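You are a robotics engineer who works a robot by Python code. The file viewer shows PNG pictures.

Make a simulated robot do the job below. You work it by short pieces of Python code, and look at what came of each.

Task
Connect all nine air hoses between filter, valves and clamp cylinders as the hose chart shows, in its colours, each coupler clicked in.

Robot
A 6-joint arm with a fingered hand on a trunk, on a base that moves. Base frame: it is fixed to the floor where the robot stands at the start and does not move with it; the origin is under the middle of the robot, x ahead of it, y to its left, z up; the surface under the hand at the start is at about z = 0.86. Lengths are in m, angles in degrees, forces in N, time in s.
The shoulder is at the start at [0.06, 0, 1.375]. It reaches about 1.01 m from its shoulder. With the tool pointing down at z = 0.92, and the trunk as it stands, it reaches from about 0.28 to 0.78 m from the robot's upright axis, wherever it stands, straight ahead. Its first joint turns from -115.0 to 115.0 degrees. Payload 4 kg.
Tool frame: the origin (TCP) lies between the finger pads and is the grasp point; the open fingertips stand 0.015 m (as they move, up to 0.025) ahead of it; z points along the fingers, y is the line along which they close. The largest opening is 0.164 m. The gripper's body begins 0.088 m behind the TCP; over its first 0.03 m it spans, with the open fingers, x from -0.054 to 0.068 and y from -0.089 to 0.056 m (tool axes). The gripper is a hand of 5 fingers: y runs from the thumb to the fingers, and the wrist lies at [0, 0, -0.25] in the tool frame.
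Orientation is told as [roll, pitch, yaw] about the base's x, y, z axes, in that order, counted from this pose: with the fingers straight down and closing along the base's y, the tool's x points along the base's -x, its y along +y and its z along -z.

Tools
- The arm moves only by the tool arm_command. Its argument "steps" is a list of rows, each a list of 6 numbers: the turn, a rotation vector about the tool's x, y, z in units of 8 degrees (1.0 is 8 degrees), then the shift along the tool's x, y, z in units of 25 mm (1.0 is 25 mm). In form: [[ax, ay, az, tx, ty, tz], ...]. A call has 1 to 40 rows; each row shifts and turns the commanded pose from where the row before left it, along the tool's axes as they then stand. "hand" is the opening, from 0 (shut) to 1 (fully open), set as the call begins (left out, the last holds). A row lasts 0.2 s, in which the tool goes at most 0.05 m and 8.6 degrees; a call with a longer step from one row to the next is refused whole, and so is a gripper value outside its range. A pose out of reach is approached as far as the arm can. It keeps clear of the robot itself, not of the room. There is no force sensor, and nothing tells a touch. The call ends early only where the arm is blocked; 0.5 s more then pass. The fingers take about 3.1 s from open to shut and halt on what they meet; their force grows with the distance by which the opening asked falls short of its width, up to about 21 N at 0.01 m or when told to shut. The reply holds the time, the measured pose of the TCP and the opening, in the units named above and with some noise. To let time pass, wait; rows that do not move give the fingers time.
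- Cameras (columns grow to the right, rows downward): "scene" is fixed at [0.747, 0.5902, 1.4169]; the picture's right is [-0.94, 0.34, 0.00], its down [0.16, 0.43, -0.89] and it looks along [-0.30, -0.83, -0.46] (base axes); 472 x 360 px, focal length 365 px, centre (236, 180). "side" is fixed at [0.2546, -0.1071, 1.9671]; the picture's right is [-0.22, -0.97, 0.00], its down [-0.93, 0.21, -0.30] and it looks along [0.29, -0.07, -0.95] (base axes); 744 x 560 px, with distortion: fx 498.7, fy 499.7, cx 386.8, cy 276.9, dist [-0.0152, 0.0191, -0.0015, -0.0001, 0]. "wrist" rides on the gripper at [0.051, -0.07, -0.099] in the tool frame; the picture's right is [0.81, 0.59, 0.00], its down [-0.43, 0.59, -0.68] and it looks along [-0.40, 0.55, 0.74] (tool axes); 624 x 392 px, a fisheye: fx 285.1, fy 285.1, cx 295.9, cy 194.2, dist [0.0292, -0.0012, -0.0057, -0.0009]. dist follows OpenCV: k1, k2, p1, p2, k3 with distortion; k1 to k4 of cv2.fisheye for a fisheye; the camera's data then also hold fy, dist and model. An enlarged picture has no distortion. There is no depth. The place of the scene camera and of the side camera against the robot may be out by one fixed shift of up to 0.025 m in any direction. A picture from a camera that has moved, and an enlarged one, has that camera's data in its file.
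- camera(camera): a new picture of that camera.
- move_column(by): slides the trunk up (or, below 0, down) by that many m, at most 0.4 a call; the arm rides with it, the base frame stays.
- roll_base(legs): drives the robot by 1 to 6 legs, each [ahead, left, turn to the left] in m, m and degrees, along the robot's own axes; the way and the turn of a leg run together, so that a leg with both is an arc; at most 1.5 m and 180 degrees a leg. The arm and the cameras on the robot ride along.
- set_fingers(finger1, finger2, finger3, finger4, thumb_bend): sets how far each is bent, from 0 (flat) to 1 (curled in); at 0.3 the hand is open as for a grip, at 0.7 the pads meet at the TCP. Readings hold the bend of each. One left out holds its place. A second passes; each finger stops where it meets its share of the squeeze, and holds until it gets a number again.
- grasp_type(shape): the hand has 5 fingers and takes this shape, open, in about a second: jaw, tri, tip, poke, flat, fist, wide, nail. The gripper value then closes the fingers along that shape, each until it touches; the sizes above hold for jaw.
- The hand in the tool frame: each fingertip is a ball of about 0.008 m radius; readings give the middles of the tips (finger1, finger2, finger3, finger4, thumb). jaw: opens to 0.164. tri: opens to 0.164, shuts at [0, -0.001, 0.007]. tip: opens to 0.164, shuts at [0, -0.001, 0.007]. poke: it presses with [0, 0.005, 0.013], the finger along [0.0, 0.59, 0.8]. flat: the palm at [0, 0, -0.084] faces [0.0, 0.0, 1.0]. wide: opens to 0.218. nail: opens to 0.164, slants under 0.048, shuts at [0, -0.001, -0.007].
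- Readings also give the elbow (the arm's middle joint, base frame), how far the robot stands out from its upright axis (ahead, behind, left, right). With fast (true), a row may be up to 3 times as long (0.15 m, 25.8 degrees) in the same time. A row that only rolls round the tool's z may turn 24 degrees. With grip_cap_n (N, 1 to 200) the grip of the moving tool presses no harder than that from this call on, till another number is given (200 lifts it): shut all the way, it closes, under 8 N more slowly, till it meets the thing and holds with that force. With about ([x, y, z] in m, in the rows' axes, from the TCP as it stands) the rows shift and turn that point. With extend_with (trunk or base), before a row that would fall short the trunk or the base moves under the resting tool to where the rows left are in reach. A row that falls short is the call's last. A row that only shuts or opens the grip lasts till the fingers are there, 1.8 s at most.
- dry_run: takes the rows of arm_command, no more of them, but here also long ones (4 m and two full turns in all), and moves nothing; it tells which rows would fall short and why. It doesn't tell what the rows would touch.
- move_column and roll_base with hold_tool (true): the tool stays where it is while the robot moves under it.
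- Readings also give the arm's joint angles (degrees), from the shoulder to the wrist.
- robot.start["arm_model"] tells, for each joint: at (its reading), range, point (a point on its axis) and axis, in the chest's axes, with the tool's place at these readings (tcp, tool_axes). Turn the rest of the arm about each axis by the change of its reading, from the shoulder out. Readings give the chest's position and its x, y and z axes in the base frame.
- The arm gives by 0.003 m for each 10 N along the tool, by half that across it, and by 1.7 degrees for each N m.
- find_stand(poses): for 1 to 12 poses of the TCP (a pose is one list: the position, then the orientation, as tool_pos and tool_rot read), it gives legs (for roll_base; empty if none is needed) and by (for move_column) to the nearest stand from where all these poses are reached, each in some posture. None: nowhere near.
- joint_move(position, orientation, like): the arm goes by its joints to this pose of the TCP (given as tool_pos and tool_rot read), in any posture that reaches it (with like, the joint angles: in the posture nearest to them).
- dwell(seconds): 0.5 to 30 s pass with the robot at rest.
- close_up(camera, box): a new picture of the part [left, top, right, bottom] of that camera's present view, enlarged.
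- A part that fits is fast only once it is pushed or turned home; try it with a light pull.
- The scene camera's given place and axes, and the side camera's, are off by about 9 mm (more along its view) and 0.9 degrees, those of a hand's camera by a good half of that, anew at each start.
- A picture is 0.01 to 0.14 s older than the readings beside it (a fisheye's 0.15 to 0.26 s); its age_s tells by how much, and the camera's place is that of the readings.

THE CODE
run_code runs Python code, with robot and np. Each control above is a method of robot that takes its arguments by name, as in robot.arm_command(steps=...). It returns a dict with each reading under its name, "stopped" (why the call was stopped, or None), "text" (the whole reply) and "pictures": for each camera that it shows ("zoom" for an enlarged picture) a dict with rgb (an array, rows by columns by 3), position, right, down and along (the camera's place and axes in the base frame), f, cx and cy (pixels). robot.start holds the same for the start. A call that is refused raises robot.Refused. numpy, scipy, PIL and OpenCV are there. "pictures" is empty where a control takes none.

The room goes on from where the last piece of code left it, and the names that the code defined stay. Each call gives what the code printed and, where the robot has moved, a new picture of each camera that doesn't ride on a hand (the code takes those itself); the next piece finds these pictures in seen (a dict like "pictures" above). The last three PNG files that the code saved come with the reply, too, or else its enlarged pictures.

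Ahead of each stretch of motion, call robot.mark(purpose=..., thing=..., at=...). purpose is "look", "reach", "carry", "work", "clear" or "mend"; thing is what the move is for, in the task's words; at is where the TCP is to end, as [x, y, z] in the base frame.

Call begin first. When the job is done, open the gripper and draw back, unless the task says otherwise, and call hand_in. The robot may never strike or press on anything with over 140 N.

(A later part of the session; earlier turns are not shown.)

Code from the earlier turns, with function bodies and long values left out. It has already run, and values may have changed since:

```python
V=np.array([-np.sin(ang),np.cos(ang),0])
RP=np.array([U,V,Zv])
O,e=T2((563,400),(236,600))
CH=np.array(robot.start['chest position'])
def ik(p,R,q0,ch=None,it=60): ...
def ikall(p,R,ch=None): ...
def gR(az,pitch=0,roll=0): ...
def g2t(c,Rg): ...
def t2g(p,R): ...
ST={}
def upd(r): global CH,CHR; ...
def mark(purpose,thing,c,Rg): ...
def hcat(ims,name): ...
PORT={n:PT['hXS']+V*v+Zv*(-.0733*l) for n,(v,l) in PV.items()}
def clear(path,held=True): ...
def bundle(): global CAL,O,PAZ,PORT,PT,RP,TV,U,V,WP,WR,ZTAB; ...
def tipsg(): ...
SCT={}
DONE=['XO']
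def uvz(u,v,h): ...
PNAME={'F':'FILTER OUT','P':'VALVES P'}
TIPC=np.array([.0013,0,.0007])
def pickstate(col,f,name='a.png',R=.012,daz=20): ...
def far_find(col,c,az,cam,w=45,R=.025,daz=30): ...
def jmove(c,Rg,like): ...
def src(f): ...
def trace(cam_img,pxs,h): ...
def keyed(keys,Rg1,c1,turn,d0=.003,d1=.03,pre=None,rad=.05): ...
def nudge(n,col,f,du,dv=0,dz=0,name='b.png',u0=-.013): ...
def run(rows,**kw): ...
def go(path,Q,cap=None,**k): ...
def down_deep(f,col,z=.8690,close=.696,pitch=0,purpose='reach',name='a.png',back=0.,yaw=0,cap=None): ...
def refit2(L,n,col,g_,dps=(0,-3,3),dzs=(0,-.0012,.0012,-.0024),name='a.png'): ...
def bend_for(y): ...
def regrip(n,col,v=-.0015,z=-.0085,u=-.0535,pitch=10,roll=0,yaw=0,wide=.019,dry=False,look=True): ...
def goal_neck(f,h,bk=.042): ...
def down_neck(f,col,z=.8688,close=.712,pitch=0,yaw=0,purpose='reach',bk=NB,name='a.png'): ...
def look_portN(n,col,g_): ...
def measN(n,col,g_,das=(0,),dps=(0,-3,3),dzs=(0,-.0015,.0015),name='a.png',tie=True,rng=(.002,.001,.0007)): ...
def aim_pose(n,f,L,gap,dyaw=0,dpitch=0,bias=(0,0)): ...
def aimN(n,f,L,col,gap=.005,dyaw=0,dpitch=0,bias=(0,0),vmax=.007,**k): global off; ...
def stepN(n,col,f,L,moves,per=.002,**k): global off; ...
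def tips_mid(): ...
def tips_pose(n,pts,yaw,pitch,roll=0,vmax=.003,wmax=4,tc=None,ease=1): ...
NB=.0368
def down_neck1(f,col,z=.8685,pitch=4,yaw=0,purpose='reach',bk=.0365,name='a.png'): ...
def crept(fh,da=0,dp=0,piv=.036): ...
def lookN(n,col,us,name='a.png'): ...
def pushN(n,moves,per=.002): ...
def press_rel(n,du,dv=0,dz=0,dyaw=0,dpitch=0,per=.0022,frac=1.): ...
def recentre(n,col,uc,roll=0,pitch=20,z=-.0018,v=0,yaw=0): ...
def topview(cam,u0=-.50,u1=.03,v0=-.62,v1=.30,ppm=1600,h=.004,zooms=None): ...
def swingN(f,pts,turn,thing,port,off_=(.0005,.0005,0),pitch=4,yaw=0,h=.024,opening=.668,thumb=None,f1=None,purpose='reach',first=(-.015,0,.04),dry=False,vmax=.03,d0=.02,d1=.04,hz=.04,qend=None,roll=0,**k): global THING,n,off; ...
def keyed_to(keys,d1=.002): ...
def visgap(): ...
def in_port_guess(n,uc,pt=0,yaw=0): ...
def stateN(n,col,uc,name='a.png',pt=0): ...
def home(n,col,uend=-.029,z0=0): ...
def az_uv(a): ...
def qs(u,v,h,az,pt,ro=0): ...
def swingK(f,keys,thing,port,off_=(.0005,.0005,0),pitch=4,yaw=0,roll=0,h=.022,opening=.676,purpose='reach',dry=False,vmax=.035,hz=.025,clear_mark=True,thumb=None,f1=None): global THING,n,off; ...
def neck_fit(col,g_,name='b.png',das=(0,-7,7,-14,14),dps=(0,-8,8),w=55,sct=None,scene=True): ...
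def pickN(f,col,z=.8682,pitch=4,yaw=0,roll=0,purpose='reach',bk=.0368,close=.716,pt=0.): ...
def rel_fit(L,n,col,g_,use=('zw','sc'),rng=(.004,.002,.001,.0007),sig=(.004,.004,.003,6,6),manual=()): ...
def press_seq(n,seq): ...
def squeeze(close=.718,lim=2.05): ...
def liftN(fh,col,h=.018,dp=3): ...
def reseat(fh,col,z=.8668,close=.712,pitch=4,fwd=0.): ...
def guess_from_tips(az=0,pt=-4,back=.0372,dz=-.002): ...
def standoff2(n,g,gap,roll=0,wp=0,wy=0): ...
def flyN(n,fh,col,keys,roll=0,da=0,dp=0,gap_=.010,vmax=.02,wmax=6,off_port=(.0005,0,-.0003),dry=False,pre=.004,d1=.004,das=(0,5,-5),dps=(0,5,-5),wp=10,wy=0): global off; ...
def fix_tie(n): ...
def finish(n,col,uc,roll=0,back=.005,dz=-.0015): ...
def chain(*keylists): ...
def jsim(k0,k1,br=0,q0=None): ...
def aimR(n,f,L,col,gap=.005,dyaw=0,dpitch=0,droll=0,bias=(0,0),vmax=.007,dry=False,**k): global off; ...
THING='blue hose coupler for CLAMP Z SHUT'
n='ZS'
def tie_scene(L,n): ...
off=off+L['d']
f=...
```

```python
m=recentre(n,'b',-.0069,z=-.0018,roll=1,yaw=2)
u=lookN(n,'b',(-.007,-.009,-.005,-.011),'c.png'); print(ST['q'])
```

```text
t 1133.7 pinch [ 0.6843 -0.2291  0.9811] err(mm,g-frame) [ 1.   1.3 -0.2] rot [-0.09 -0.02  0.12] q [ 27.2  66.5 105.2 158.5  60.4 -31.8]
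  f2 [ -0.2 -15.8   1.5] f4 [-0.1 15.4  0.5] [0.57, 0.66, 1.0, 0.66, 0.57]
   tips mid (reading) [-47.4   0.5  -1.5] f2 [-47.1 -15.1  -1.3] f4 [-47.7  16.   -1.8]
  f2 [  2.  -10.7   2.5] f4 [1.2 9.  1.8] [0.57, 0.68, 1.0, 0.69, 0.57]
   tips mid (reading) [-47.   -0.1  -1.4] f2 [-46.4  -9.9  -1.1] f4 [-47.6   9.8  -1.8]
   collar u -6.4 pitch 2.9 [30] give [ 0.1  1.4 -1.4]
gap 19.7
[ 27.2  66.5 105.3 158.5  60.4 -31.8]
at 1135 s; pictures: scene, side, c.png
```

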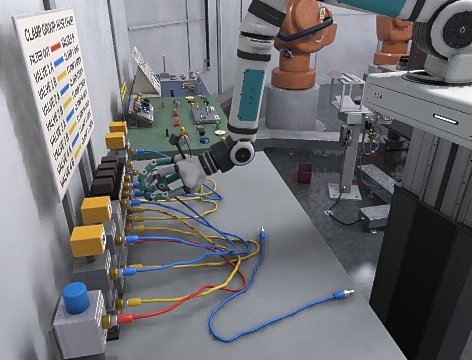

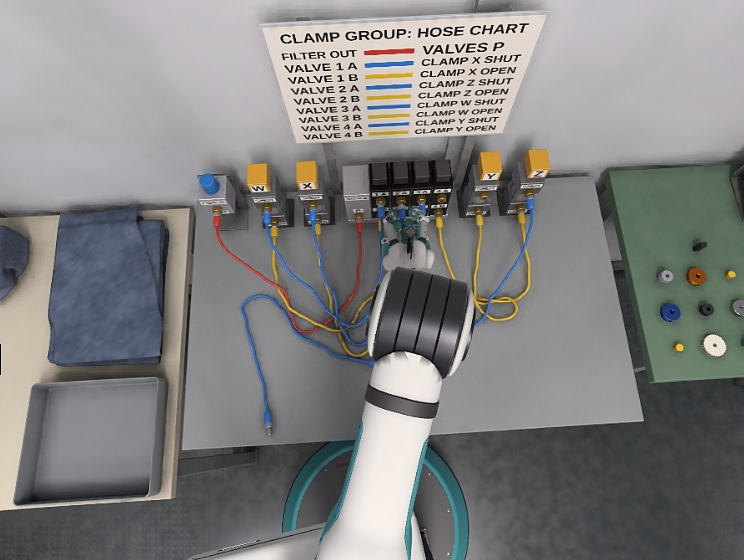

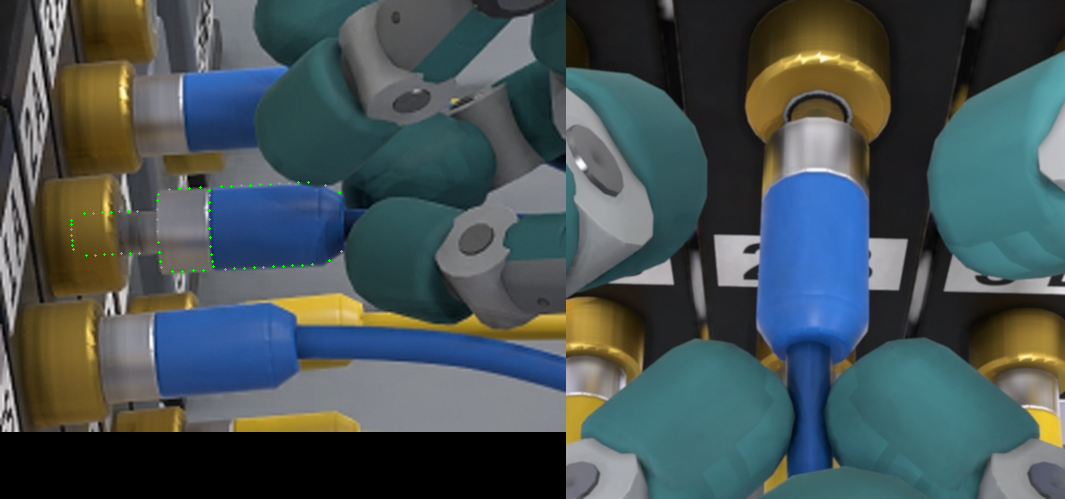

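```python
ok=home(n,'b',uend=-.0275,z0=.0003); print(ok, ST['q'])
```

```text
t 1136.6 pinch [ 0.6944 -0.2301  0.9825] err(mm,g-frame) [-7.8  2.3  0.9] rot [-0.08  0.52 -0.02] q [ 26.7  66.4 103.5 158.6  58.  -31. ]
  f2 [ 1.8 -9.4  2.5] f4 [1.2 9.  1.8] [0.57, 0.69, 1.0, 0.69, 0.57]
   tips mid (reading) [-36.    1.2   1.5] f2 [-35.5  -8.    1.7] f4 [-36.5  10.4   1.2]
   collar u 0.2 pitch 0.9 [30] give [-7.7  2.  -1.7]
gap 18.5
2A sleeve front -8.90 boss front 0.08 -> 8.98 [8.98 8.98]
t 1138.1 pinch [ 0.6874 -0.2296  0.9829] err(mm,g-frame) [ 2.2  1.3 -0.7] rot [-0.05 -0.1   0.17] q [ 27.1  66.3 105.  158.5  60.1 -31.6]
  f2 [  2.4 -11.    1.3] f4 [2.  9.6 2.1] [0.57, 0.68, 1.0, 0.69, 0.57]
   tips mid (reading) [-42.2   0.    1.6] f2 [-41.5 -10.2   1.2] f4 [-42.9  10.3   2.1]
   collar u 0.2 pitch 0.2 [32] give [2.2 1.3 0.1]
2A sleeve front -8.86 boss front 0.09 -> 8.95 [8.95]
SEATED 8.950158399093606
True [ 27.1  66.3 105.  158.5  60.1 -31.6]
at 1138 s; pictures: scene, side, b.png, a.png
```

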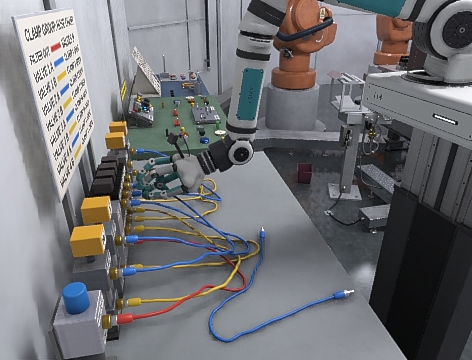

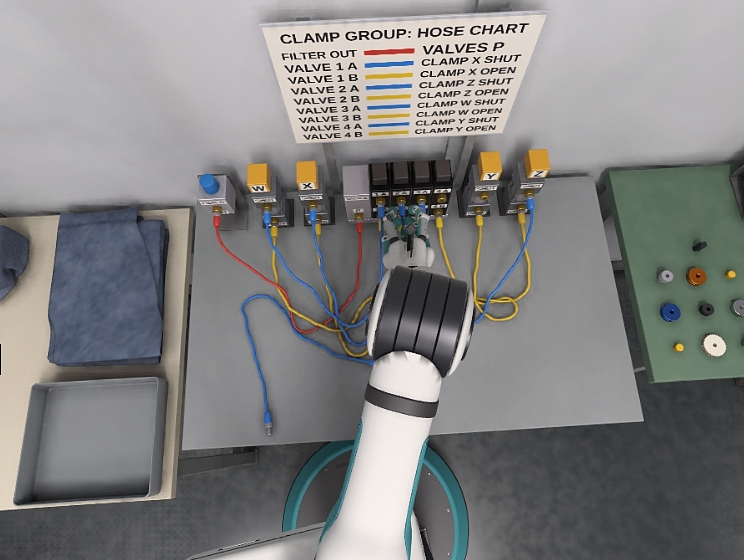

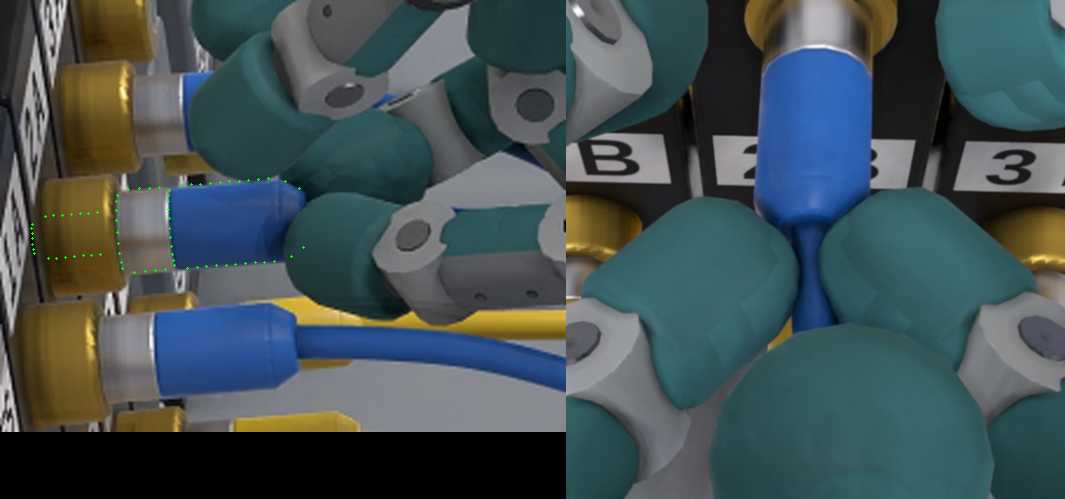

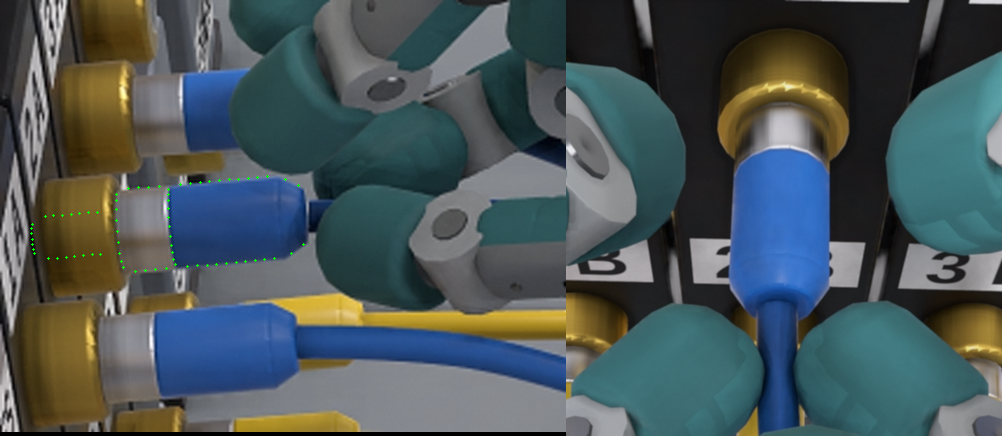

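```python
DONE.append('2A'); print(DONE)
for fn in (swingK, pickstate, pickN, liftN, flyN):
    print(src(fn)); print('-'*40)
```

```text
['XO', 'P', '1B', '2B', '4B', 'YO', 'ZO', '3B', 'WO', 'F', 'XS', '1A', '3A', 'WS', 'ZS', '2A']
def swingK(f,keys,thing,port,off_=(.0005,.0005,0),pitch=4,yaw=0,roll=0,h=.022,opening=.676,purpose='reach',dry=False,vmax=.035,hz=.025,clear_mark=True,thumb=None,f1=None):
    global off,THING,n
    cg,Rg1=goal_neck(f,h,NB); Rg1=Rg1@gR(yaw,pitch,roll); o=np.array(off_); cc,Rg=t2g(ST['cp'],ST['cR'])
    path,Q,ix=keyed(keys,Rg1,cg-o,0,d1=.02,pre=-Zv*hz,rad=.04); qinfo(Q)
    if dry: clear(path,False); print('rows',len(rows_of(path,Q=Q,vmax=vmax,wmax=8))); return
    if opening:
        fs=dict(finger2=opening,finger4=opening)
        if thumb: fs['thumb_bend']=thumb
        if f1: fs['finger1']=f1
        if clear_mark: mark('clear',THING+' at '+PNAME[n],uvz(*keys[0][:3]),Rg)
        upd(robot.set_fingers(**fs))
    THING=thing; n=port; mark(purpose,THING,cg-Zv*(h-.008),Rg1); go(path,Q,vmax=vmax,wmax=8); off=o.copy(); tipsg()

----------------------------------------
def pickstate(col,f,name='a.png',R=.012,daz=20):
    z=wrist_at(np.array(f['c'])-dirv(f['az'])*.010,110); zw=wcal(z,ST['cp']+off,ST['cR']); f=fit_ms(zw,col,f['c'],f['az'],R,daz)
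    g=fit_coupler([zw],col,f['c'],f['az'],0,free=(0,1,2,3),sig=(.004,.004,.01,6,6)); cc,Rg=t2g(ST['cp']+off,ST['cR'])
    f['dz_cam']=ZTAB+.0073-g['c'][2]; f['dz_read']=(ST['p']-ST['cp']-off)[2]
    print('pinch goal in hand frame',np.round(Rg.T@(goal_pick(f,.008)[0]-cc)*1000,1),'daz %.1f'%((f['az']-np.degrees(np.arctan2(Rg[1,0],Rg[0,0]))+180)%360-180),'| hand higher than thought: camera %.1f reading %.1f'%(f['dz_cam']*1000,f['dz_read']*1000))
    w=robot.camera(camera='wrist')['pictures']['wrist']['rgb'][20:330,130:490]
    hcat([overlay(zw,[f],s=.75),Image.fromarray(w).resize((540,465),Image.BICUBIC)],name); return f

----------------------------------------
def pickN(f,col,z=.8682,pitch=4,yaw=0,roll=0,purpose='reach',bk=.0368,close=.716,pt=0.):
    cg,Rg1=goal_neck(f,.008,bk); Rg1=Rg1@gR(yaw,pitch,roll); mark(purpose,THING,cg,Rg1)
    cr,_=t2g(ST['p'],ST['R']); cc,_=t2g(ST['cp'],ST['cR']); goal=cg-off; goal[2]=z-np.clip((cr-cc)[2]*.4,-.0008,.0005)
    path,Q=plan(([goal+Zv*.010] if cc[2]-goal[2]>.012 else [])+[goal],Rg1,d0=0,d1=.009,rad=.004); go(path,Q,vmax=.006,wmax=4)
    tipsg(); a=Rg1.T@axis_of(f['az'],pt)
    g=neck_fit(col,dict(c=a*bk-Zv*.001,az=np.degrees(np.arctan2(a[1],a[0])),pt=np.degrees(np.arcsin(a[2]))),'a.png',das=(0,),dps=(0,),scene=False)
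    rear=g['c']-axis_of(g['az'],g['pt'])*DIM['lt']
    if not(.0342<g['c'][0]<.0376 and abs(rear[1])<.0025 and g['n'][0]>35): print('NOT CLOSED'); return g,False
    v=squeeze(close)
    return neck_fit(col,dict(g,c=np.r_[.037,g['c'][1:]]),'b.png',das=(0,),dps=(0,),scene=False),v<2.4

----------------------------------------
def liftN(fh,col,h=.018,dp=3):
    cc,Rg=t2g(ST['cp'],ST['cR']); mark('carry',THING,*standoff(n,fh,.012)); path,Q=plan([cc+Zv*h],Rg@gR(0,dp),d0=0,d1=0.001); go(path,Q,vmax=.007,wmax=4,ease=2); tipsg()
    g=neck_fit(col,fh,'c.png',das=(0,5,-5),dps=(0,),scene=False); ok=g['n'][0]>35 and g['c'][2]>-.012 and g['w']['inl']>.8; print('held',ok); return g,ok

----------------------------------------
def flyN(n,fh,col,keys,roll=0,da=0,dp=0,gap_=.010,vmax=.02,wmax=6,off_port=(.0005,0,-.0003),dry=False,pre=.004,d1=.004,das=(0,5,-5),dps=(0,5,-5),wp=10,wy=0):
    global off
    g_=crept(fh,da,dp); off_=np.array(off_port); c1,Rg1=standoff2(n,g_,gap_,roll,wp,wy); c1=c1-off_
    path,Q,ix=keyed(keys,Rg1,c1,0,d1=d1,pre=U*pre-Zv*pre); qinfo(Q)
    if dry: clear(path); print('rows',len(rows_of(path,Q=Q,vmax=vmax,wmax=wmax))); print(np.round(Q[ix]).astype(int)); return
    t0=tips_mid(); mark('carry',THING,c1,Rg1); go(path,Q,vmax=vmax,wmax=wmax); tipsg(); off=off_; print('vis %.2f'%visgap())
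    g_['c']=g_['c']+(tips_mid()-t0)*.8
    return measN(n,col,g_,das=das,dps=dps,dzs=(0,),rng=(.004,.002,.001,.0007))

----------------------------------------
at 1138 s; pictures: none, as the robot has not moved
```

```python
topview('scene',-.52,.03,-.55,.30,1400).save('a.png'); topview('side',-.52,.03,-.55,.30,1400).save('b.png')
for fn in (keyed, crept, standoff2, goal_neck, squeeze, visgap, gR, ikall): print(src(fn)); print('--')
```

```text
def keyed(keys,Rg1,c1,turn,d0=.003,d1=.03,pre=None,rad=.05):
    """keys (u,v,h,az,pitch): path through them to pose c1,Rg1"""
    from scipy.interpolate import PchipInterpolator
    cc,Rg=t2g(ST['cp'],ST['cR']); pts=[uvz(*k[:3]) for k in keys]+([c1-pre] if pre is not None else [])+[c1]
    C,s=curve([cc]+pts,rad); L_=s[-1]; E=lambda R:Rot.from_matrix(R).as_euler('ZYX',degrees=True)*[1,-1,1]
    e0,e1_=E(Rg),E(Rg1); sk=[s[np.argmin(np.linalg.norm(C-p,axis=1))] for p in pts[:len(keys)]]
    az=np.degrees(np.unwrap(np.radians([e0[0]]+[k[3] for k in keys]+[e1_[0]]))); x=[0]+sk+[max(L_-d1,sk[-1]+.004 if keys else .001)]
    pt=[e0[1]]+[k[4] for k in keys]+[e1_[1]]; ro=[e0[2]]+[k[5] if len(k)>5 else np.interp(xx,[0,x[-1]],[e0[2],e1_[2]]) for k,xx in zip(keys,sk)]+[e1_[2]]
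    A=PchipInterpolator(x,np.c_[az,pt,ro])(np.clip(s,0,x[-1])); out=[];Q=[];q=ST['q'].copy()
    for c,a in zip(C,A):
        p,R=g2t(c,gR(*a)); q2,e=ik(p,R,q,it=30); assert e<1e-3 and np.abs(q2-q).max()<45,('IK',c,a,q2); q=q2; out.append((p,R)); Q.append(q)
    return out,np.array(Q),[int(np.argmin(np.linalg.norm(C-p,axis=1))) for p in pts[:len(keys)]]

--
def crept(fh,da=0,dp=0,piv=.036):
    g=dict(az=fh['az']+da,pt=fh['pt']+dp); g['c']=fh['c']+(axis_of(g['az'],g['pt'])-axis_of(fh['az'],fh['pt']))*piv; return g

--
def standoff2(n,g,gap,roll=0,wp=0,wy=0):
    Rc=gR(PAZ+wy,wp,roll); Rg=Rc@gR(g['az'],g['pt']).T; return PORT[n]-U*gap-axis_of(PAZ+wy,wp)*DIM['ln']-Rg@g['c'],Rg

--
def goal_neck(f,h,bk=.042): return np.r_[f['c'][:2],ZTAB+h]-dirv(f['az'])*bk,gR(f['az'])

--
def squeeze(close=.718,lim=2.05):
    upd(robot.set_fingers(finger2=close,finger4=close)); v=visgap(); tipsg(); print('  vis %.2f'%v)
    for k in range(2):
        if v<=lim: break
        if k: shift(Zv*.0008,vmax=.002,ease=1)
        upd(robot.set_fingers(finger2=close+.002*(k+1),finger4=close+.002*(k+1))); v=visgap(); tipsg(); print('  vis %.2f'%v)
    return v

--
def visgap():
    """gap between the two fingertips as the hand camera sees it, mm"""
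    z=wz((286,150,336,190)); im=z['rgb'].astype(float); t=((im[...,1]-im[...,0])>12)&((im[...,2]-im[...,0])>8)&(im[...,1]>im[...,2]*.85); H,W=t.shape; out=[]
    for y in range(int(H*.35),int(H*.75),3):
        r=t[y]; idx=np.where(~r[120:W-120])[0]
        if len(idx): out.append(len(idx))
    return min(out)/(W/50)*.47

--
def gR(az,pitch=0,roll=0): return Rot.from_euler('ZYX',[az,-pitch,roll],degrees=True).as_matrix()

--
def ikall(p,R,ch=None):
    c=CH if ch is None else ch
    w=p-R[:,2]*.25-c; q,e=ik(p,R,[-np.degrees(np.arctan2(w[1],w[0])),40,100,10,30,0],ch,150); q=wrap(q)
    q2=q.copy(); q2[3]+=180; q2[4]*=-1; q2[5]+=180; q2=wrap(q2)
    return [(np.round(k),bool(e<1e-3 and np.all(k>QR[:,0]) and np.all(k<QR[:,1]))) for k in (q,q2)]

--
at 1138 s; pictures: a.png, b.png
```

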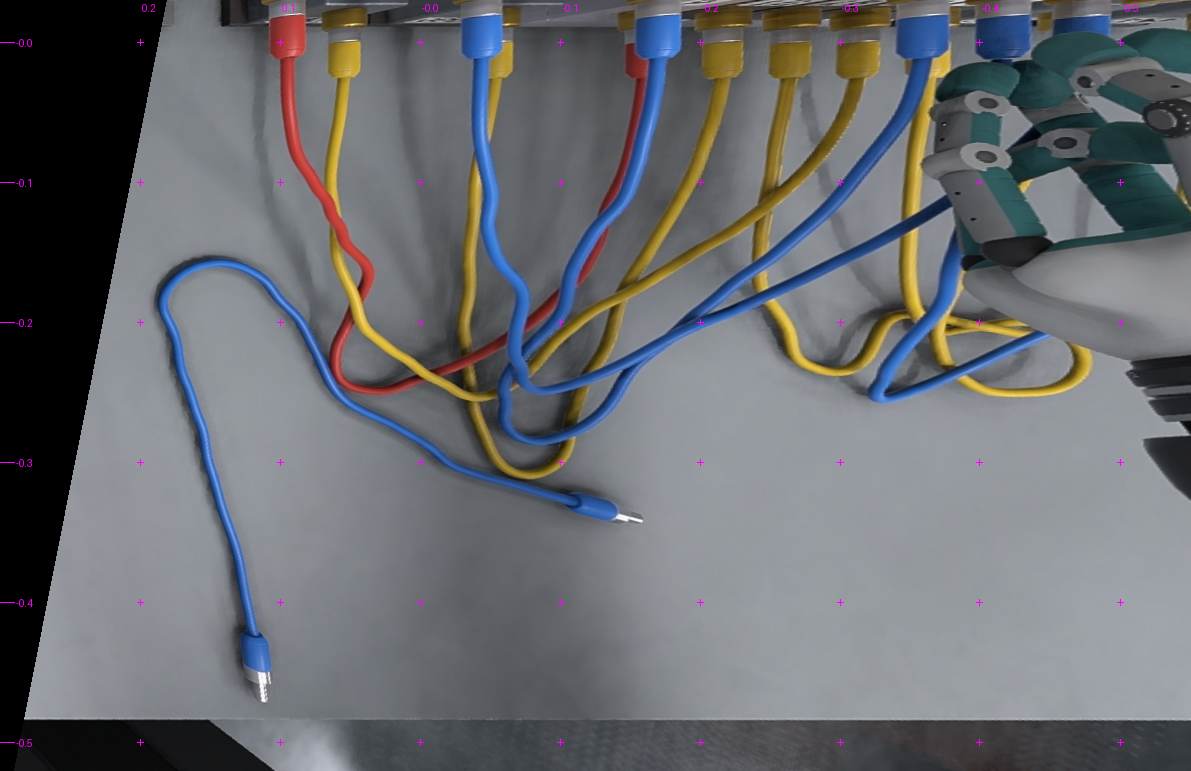

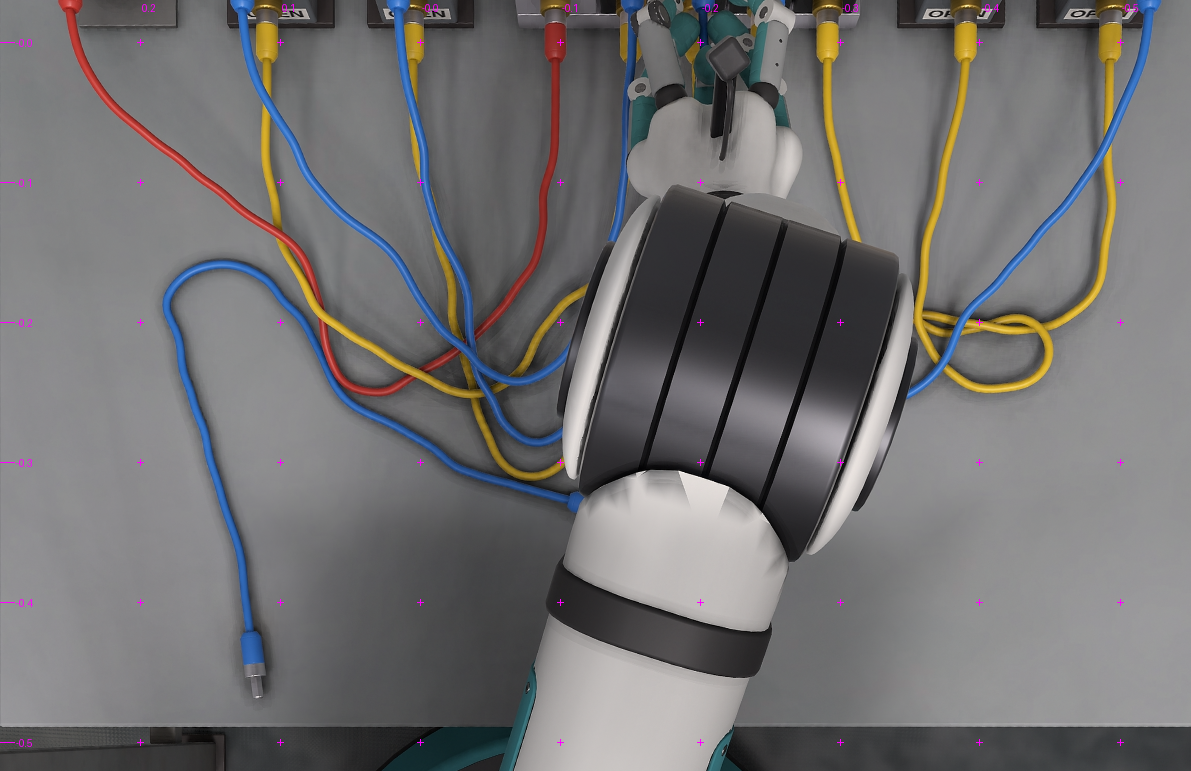

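```python
f3,i3=far_find('b',uvz(-.455,.116,.0073),172,'side'); f1,i1=far_find('b',uvz(-.337,-.137,.0073),-113,'scene')
hcat([i3,i1],'a.png')
for ff in (f3,f1):
    c=RP@(ff['c']-O); print(np.round(c,4),ff['az'])
    g=RP@(goal_neck(ff,.008,.0362)[0]-O)
    for da in (-15,0,15):
        for pt in (4,15): qs(round(g[0],3),round(g[1],3),.008,round(ff['az']+da),pt)
print(CH, ST['q'])
```

```text
b collar uv [-0.4534  0.1168] az 177.7 [59] 1.0
b collar uv [-0.3347 -0.1343] az -114.4 [53] 0.98
[-0.4534  0.1168 -0.1152] 177.7017925211931
(np.float64(-0.418), np.float64(0.121), 0.008, 163, 4, 0) [([-10, 78, 85, 23, 67, -28], True), ([-10, 78, 85, -157, -67, 152], True)]
(np.float64(-0.418), np.float64(0.121), 0.008, 163, 15, 0) [([-8, 86, 74, 23, 81, -27], False), ([-8, 86, 74, -157, -81, 153], False)]
(np.float64(-0.418), np.float64(0.121), 0.008, 178, 4, 0) [([-15, 79, 81, 14, 71, -30], True), ([-15, 79, 81, -166, -71, 150], False)]
(np.float64(-0.418), np.float64(0.121), 0.008, 178, 15, 0) [([-14, 88, 68, 14, 86, -30], False), ([-14, 88, 68, -166, -86, 150], False)]
(np.float64(-0.418), np.float64(0.121), 0.008, 193, 4, 0) [([-21, 80, 79, 6, 73, -33], True), ([-21, 80, 79, -174, -73, 147], False)]
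(np.float64(-0.418), np.float64(0.121), 0.008, 193, 15, 0) [([-20, 89, 65, 6, 88, -33], False), ([-20, 89, 65, -174, -88, 147], False)]
[-0.3347 -0.1343 -0.1152] -114.36722516036015
(np.float64(-0.325), np.float64(-0.099), 0.008, -129, 4, 0) [([-8, 77, 88, -37, 63, -47], True), ([-8, 77, 88, 143, -63, 133], True)]
(np.float64(-0.325), np.float64(-0.099), 0.008, -129, 15, 0) [([-10, 85, 77, -37, 77, -48], True), ([-10, 85, 77, 143, -77, 132], True)]
(np.float64(-0.325), np.float64(-0.099), 0.008, -114, 4, 0) [([-12, 75, 96, -49, 58, -45], True), ([-12, 75, 96, 131, -58, 135], True)]
(np.float64(-0.325), np.float64(-0.099), 0.008, -114, 15, 0) [([-15, 83, 86, -48, 70, -45], True), ([-15, 83, 86, 132, -70, 135], True)]
(np.float64(-0.325), np.float64(-0.099), 0.008, -99, 4, 0) [([-15, 74, 103, -64, 53, -39], True), ([-15, 74, 103, 116, -53, 141], True)]
(np.float64(-0.325), np.float64(-0.099), 0.008, -99, 15, 0) [([-19, 81, 95, -61, 65, -40], True), ([-19, 81, 95, 119, -65, 140], True)]
[ 0.003  -0.0007  1.3723] [ 27.1  66.3 105.  158.5  60.1 -31.6]
at 1138 s; pictures: a.png
```

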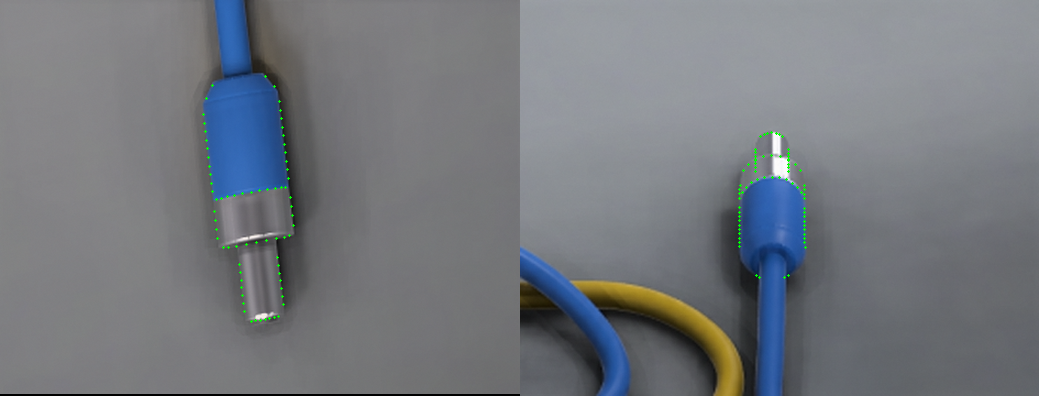

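```python
for nn in ('4A','YS'):
    for yaw,pt,roll in ((8,20,0),(8,8,0),(0,20,0),(0,8,0),(0,20,-6),(0,8,-6)):
        Rg1=gR(PAZ,0,roll)@gR(yaw,pt); p,R=g2t(PORT[nn]+RP.T@np.array([-.045,0,0])-Rg1@TIPC,Rg1)
        print(nn,yaw,pt,roll,[(s[0].astype(int).tolist(),s[1]) for s in ikall(p,R)])
print(list(SCT.keys()), PNAME['4A'], PNAME['YS'], NB)
```

```text
4A 8 20 0 [([40, 69, 96, 136, 57, -25], True), ([40, 69, 96, -44, -57, 155], True)]
4A 8 8 0 [([38, 63, 97, 131, 41, -18], True), ([38, 63, 97, -49, -41, 162], True)]
4A 0 20 0 [([37, 68, 100, 150, 57, -29], True), ([37, 68, 100, -30, -57, 151], True)]
4A 0 8 0 [([35, 62, 100, 146, 40, -24], True), ([35, 62, 100, -34, -40, 156], True)]
4A 0 20 -6 [([36, 68, 100, 154, 57, -37], True), ([36, 68, 100, -26, -57, 143], True)]
4A 0 8 -6 [([34, 62, 101, 154, 41, -34], True), ([34, 62, 101, -26, -41, 146], True)]
YS 8 20 0 [([49, 73, 85, 123, 54, -16], True), ([49, 73, 85, -57, -54, 164], True)]
YS 8 8 0 [([47, 67, 86, 114, 40, -6], True), ([47, 67, 86, -66, -40, 174], False)]
YS 0 20 0 [([46, 71, 90, 136, 53, -22], True), ([46, 71, 90, -44, -53, 158], True)]
YS 0 8 0 [([44, 66, 90, 129, 38, -14], True), ([44, 66, 90, -51, -38, 166], True)]
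YS 0 20 -6 [([45, 71, 91, 140, 53, -30], True), ([45, 71, 91, -40, -53, 150], True)]
YS 0 8 -6 [([43, 65, 92, 138, 37, -25], True), ([43, 65, 92, -42, -37, 155], True)]
['XO', 'P', '1B', '2B', '4B', 'YO', 'ZO', '3B', 'XS', 'WO', 'F', '1A', '3A', 'WS', 'ZS', '2A'] VALVE 4 A CLAMP Y SHUT 0.0368
at 1138 s; pictures: none, as the robot has not moved
```

```python
ka=[(-.06,-.195,.168,-5,16),(-.13,-.18,.21,-3,12)]
(path,Q),=chain(ka); clear(path,False)
for kb in ((-.322,-.099,.12,-114,4),(-.322,-.099,.15,-114,4),(-.30,-.11,.18,-114,4)):
    q1=jsim(None,kb,1,q0=Q[-1])
```

```text
q min [ 27.  44. 105. 150.  52. -32.] max [ 31.  67. 127. 158.  60. -30.] end [ 31.  44. 127. 150.  52. -31.] ok True
max u (mm) [ -24.  -26.  -30.  -36.  -43.  -51.  -61.  -71.  -81.  -91. -102.] worst -24
min h (mm) [108. 121. 135. 146. 156. 165. 173. 180. 187. 193. 200.] worst 108
nose pitch [20, 19, 18, 17, 16, 15, 14, 13, 13, 12, 12]
[ 31.  44. 127. 150.  52. -31.] [-12.  58. 108. 133. -61. 131.]
max u (mm) [-102. -112. -126. -143. -156. -176. -200. -220. -219. -220. -224.] worst -102
min h (mm) [200. 151. 111.  80.  60.  49.  44.  45.  57.  79. 111.] worst 43
nose pitch [12, 0, -13, -25, -35, -40, -39, -31, -20, -8, 4]
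[[-0.13  -0.18   0.21 ]
 [-0.148 -0.137  0.155]
 [-0.178 -0.105  0.11 ]
 [-0.213 -0.085  0.078]
 [-0.249 -0.077  0.059]
 [-0.28  -0.079  0.054]
 [-0.303 -0.086  0.063]
 [-0.318 -0.094  0.086]
 [-0.324 -0.098  0.121]]
[ 31.  44. 127. 150.  52. -31.] [-12.  54. 110. 134. -62. 129.]
max u (mm) [-102. -112. -126. -142. -155. -175. -197. -220. -218. -219. -223.] worst -102
min h (mm) [200. 154. 116.  88.  70.  62.  59.  63.  77. 102. 136.] worst 59
nose pitch [12, 0, -12, -25, -35, -40, -38, -31, -20, -8, 4]
[[-0.13  -0.18   0.21 ]
 [-0.148 -0.137  0.158]
 [-0.177 -0.106  0.117]
 [-0.211 -0.086  0.087]
 [-0.246 -0.079  0.072]
 [-0.277 -0.08   0.07 ]
 [-0.3   -0.086  0.082]
 [-0.315 -0.093  0.108]
 [-0.322 -0.096  0.146]]
[ 31.  44. 127. 150.  52. -31.] [ -9.  50. 109. 133. -65. 125.]
max u (mm) [-102. -110. -122. -135. -146. -162. -181. -201. -199. -196. -196.] worst -102
min h (mm) [200. 157. 123.  98.  83.  79.  80.  88. 106. 135. 173.] worst 79
nose pitch [12, 0, -12, -24, -33, -38, -37, -30, -19, -8, 4]
[[-0.13  -0.18   0.21 ]
 [-0.146 -0.142  0.162]
 [-0.171 -0.115  0.125]
 [-0.201 -0.1    0.1  ]
 [-0.231 -0.095  0.089]
 [-0.257 -0.098  0.092]
 [-0.277 -0.106  0.109]
 [-0.289 -0.112  0.14 ]
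 [-0.295 -0.113  0.183]]
at 1138 s; pictures: none, as the robot has not moved
```

```python
ka=[(-.06,-.195,.168,-5,16),(-.17,-.16,.245,0,6)]
(path,Q),=chain(ka); clear(path,False)
for kb in ((-.322,-.099,.16,-114,2),):
    q1=jsim(None,kb,1,q0=Q[-1])
```

```text
q min [ 27.  33. 105. 144.  44. -32.] max [ 30.  67. 135. 158.  60. -27.] end [ 30.  33. 135. 144.  44. -27.] ok True
max u (mm) [ -24.  -28.  -35.  -44.  -56.  -69.  -83.  -96. -110. -124. -138.] worst -24
min h (mm) [108. 127. 144. 159. 172. 183. 194. 204. 214. 225. 235.] worst 108
nose pitch [20, 18, 17, 15, 14, 12, 11, 10, 8, 7, 6]
[ 30.  33. 135. 144.  44. -27.] [-11.  51. 112. 134. -61. 128.]
max u (mm) [-138. -148. -157. -163. -173. -188. -206. -226. -223. -221. -223.] worst -138
min h (mm) [235. 192. 157. 131. 113. 104.  97.  97. 106. 124. 150.] worst 96
nose pitch [6, -5, -16, -27, -35, -38, -36, -29, -20, -9, 2]
[[-0.17  -0.16   0.245]
 [-0.186 -0.131  0.197]
 [-0.208 -0.111  0.158]
 [-0.235 -0.098  0.13 ]
 [-0.261 -0.093  0.113]
 [-0.284 -0.094  0.108]
 [-0.302 -0.098  0.114]
 [-0.314 -0.101  0.132]
 [-0.321 -0.1    0.16 ]]
at 1138 s; pictures: none, as the robot has not moved
```

```python
cc,Rg=t2g(ST['cp'],ST['cR'])
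mark('clear',THING+' at '+PNAME[n],uvz(*ka[-1][:3]),gR(0,6))
upd(robot.set_fingers(finger2=.674,finger4=.674))
path,Q,ix=keyed_to(ka); go(path,Q,vmax=.035,wmax=8)
THING='blue hose coupler for CLAMP Y SHUT'; n='YS'
mark('reach',THING,*goal_neck(f1,.008,.0362))
jmove(uvz(-.322,-.099,.16),gR(-114,2),q1); tipsg()
f1,i1=far_find('b',f1['c'],f1['az'],'side'); i1.save('a.png')
```

```text
t 1141.0 pinch [ 0.5687 -0.1735  1.1057] err(mm,g-frame) [ 0.2  1.6 -0.3] rot [-0.21 -0.02  0.06] q [ 29.7  32.6 134.8 144.3  43.4 -27.1]
t 1146.1 None err [-0.3  0.7 -0.6] [0.05 0.14 0.04] [-10.9  50.7 112.1 134.2 -61.  127.7] [0.0021 0.001  1.3724]
  f2 [  0.9 -13.    1. ] f4 [ 0.3 12.6  1.2] [0.57, 0.67, 1.0, 0.68, 0.57]
b collar uv [-0.3358 -0.1372] az -114.3 [44] 1.0
at 1146 s; pictures: scene, side, a.png
```

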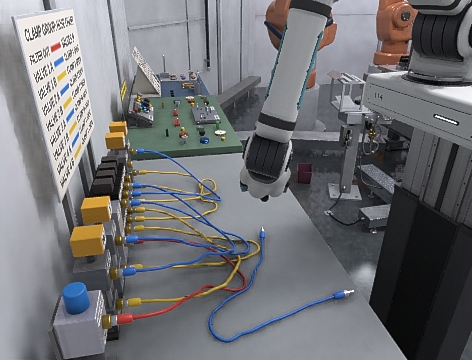

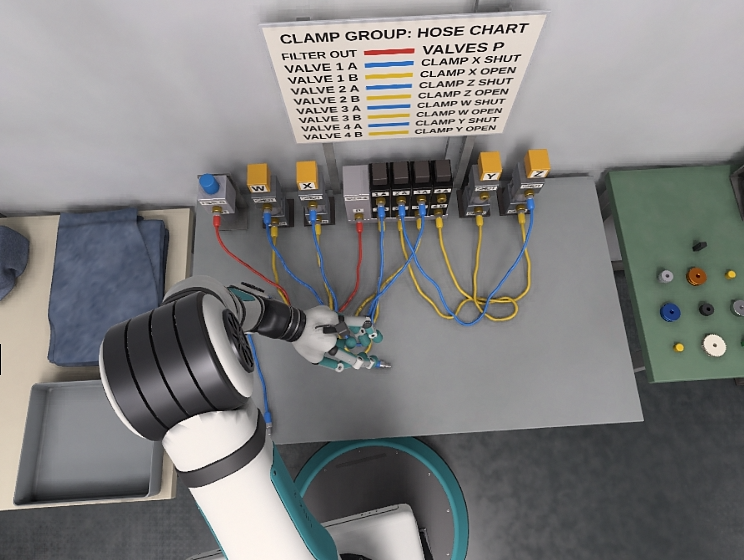

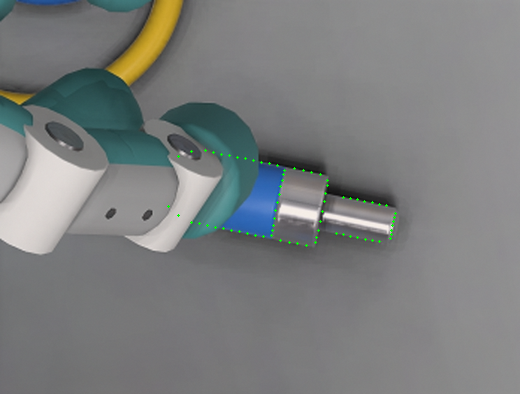

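```python
f1['c']=f1['c']+V*.001
swingK(f1,[],THING,'YS',opening=None,pitch=4,vmax=.025)
f=pickstate('b',f1)
```

```text
q min [-11.  51.  98. 131. -61. 128.] max [-11.  73. 112. 134. -58. 135.] end [-11.  73.  98. 131. -58. 135.] ok True
t 1148.0 pinch [ 0.4237 -0.0907  0.8832] err(mm,g-frame) [-0.3 -0.1  0.2] rot [-0.07 -0.13 -0.05] q [-11.3  73.   97.6 130.9 -57.9 134.9]
  f2 [  0.9 -13.    1. ] f4 [ 0.3 12.6  1.2] [0.57, 0.67, 1.0, 0.68, 0.57]
b collar uv [-0.3337 -0.134 ] az -114.7 [58] 0.98
pinch goal in hand frame [ 12.1   1.5 -14.9] daz -0.4 | hand higher than thought: camera 0.5 reading 0.1
at 1148 s; pictures: scene, side, a.png
```

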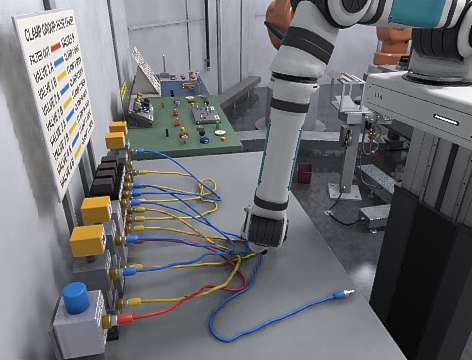

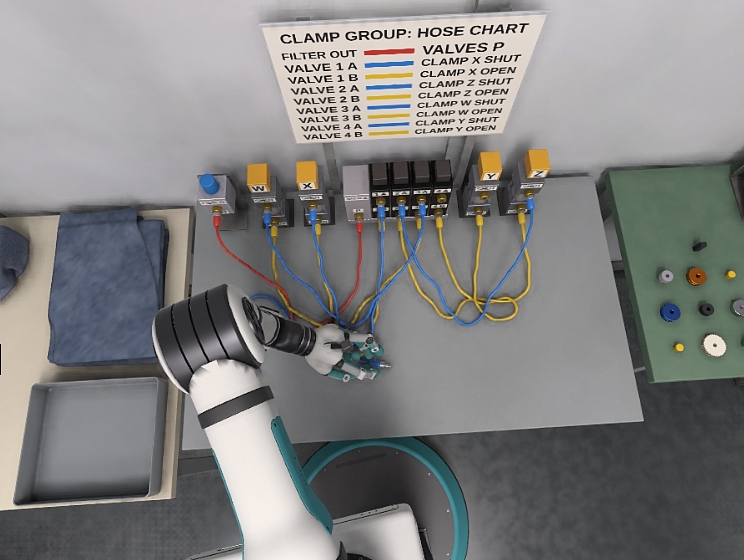

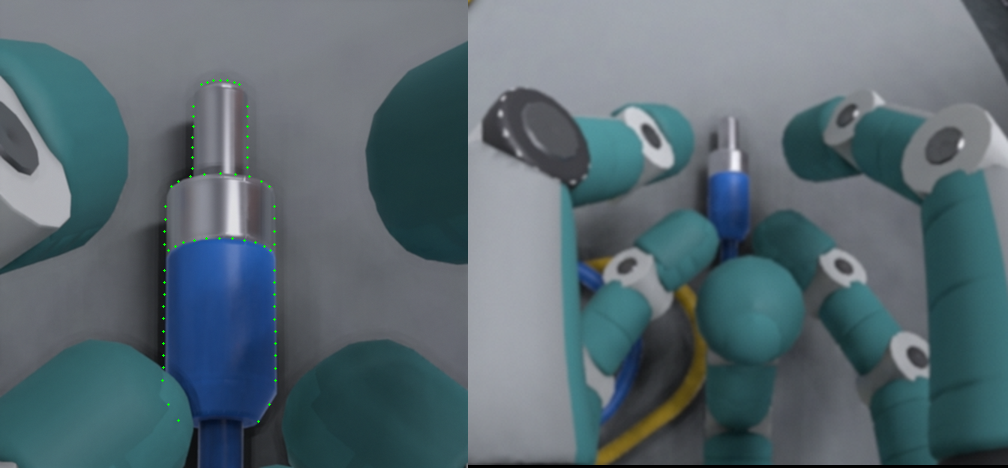

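```python
fh,ok=pickN(f,'b',bk=.0362,z=.8672,close=.714,pitch=4); print(ok)
```

```text
t 1149.3 pinch [ 0.4262 -0.0895  0.8677] err(mm,g-frame) [-0.4  0.   0.5] rot [-0.07 -0.13 -0.07] q [-11.4  75.6  94.8 131.4 -58.2 134.9]
  f2 [  0.4 -13.1   2.1] f4 [ 1.3 13.6  2.4] [0.57, 0.67, 1.0, 0.68, 0.57]
in hand: collar [35.8  0.5 -1.5] yaw 0.3 pitch -5.2 | world pitch -1.2 | rear from tips [ 2.7  0.1 -0.7] [57] 0.98 gap 26.7 vis 7.3
  f2 [ 1.4 -7.7  1.8] f4 [3.5 9.3 3.4] [0.57, 0.69, 1.0, 0.69, 0.57]
  vis 2.07
  f2 [  0.7 -10.1   1.2] f4 [3.5 9.3 3.4] [0.57, 0.69, 1.0, 0.69, 0.57]
  vis 2.22
t 1151.8 pinch [ 0.4261 -0.0896  0.8672] err(mm,g-frame) [-0.4 -0.  -0.8] rot [-0.07 -0.13 -0.07] q [-11.4  75.6  94.8 131.4 -58.1 134.8]
  f2 [  0.7 -10.1   1.2] f4 [3.5 9.3 3.4] [0.57, 0.69, 1.0, 0.69, 0.57]
  vis 2.22
in hand: collar [37.5 -1.2 -0.4] yaw -2.9 pitch -5.2 | world pitch -1.2 | rear from tips [3.2 0.9 0.2] [56] 0.98 gap 19.7 vis 2.3
True
at 1153 s; pictures: scene, side, a.png, b.png
```

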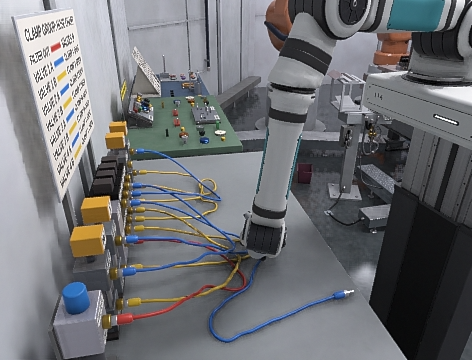

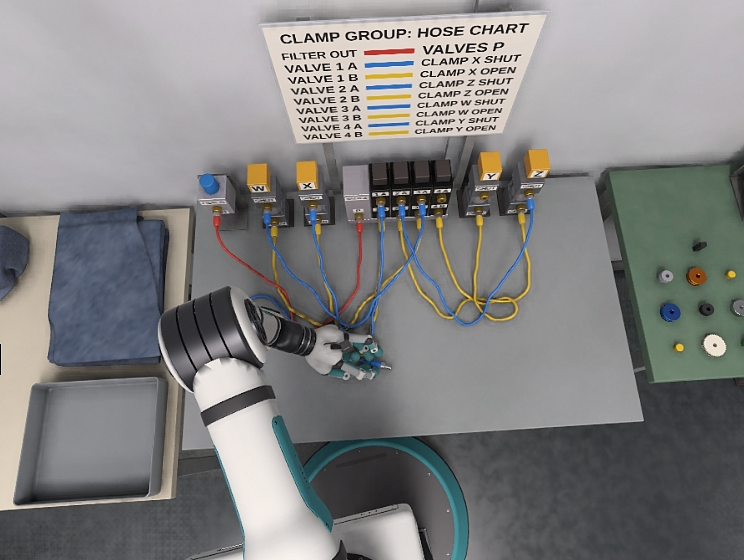

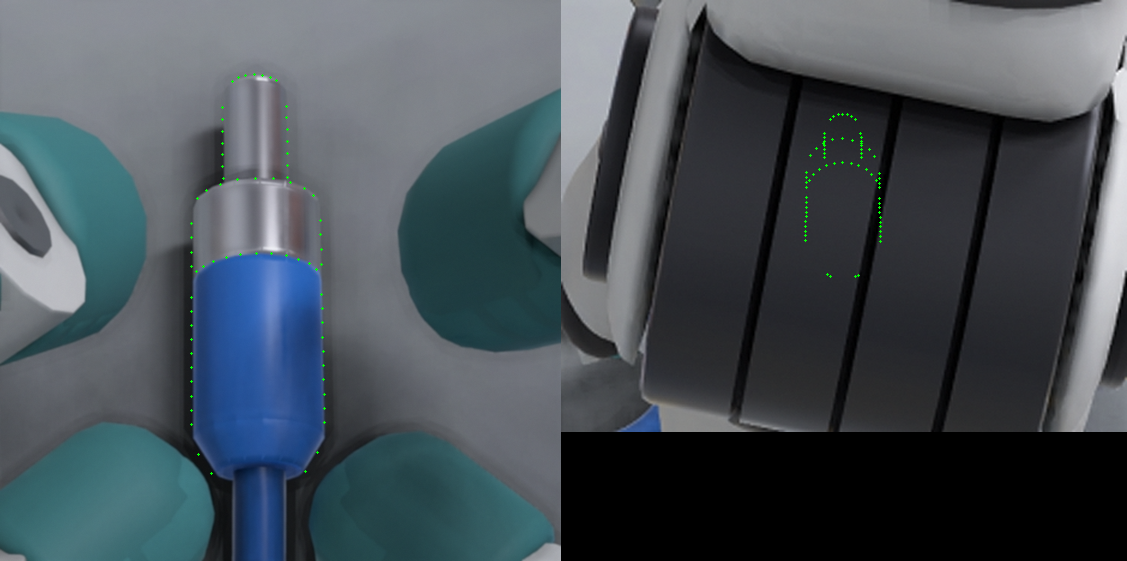

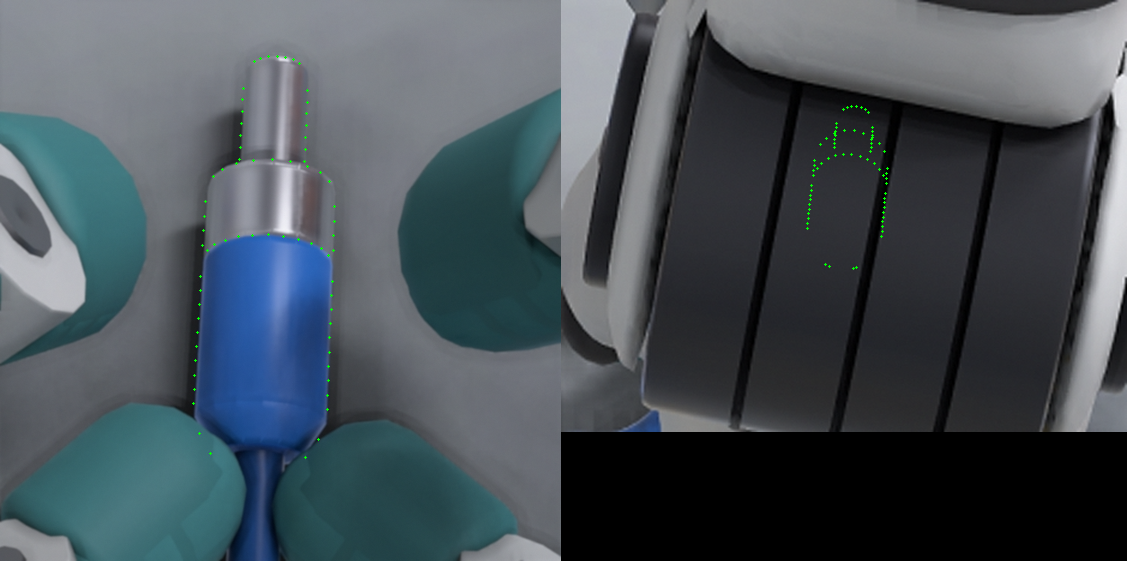

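```python
fh,ok=liftN(fh,'b')
keys=[(-.337,-.17,.07,-108,15),(-.33,-.26,.115,-98,22),(-.28,-.35,.145,-78,26),(-.19,-.405,.15,-45,25),(-.11,-.40,.135,-14,21)]
flyN(n,fh,'b',keys,roll=-5,da=-6,dp=0,wp=14,wy=-4,dry=True)
```

```text
t 1153.8 pinch [ 0.4257 -0.0911  0.887 ] err(mm,g-frame) [1.3 0.2 0.9] rot [ 0.09 -0.03 -0.12] q [-12.1  74.4  95.2 131.7 -61.5 134.8]
  f2 [ 1.3 -9.5  1. ] f4 [3.  9.7 2.2] [0.57, 0.69, 1.0, 0.69, 0.57]
in hand: collar [38.6 -2.6 -8.6] yaw -4.3 pitch -8.0 | world pitch -1.0 | rear from tips [ 4.5 -0.2 -5.7] [61] 0.94 gap 19.3 vis 2.3
held True
q min [-12.  64.  91. -45. -77. 135.] max [ 49.  75. 119. 132. -56. 148.] end [ 48.  72.  91. -45. -56. 148.] ok True
max u (mm) [-220. -236. -252. -266. -258. -242. -219. -178. -125.  -71.  -27.] worst -27
min h (mm) [ 15.  41.  67.  87. 102. 113. 121. 125. 124. 117.  97.] worst 15
nose pitch [7, 12, 17, 20, 23, 26, 26, 25, 24, 21, 21]
rows 30
[[ -8  71 104 119 -65 137]
 [  2  68 112  99 -70 141]
 [ 16  65 118  64 -76 143]
 [ 37  64 117  12 -74 138]
 [ 48  66 103 -31 -60 142]]
at 1154 s; pictures: scene, side, c.png
```

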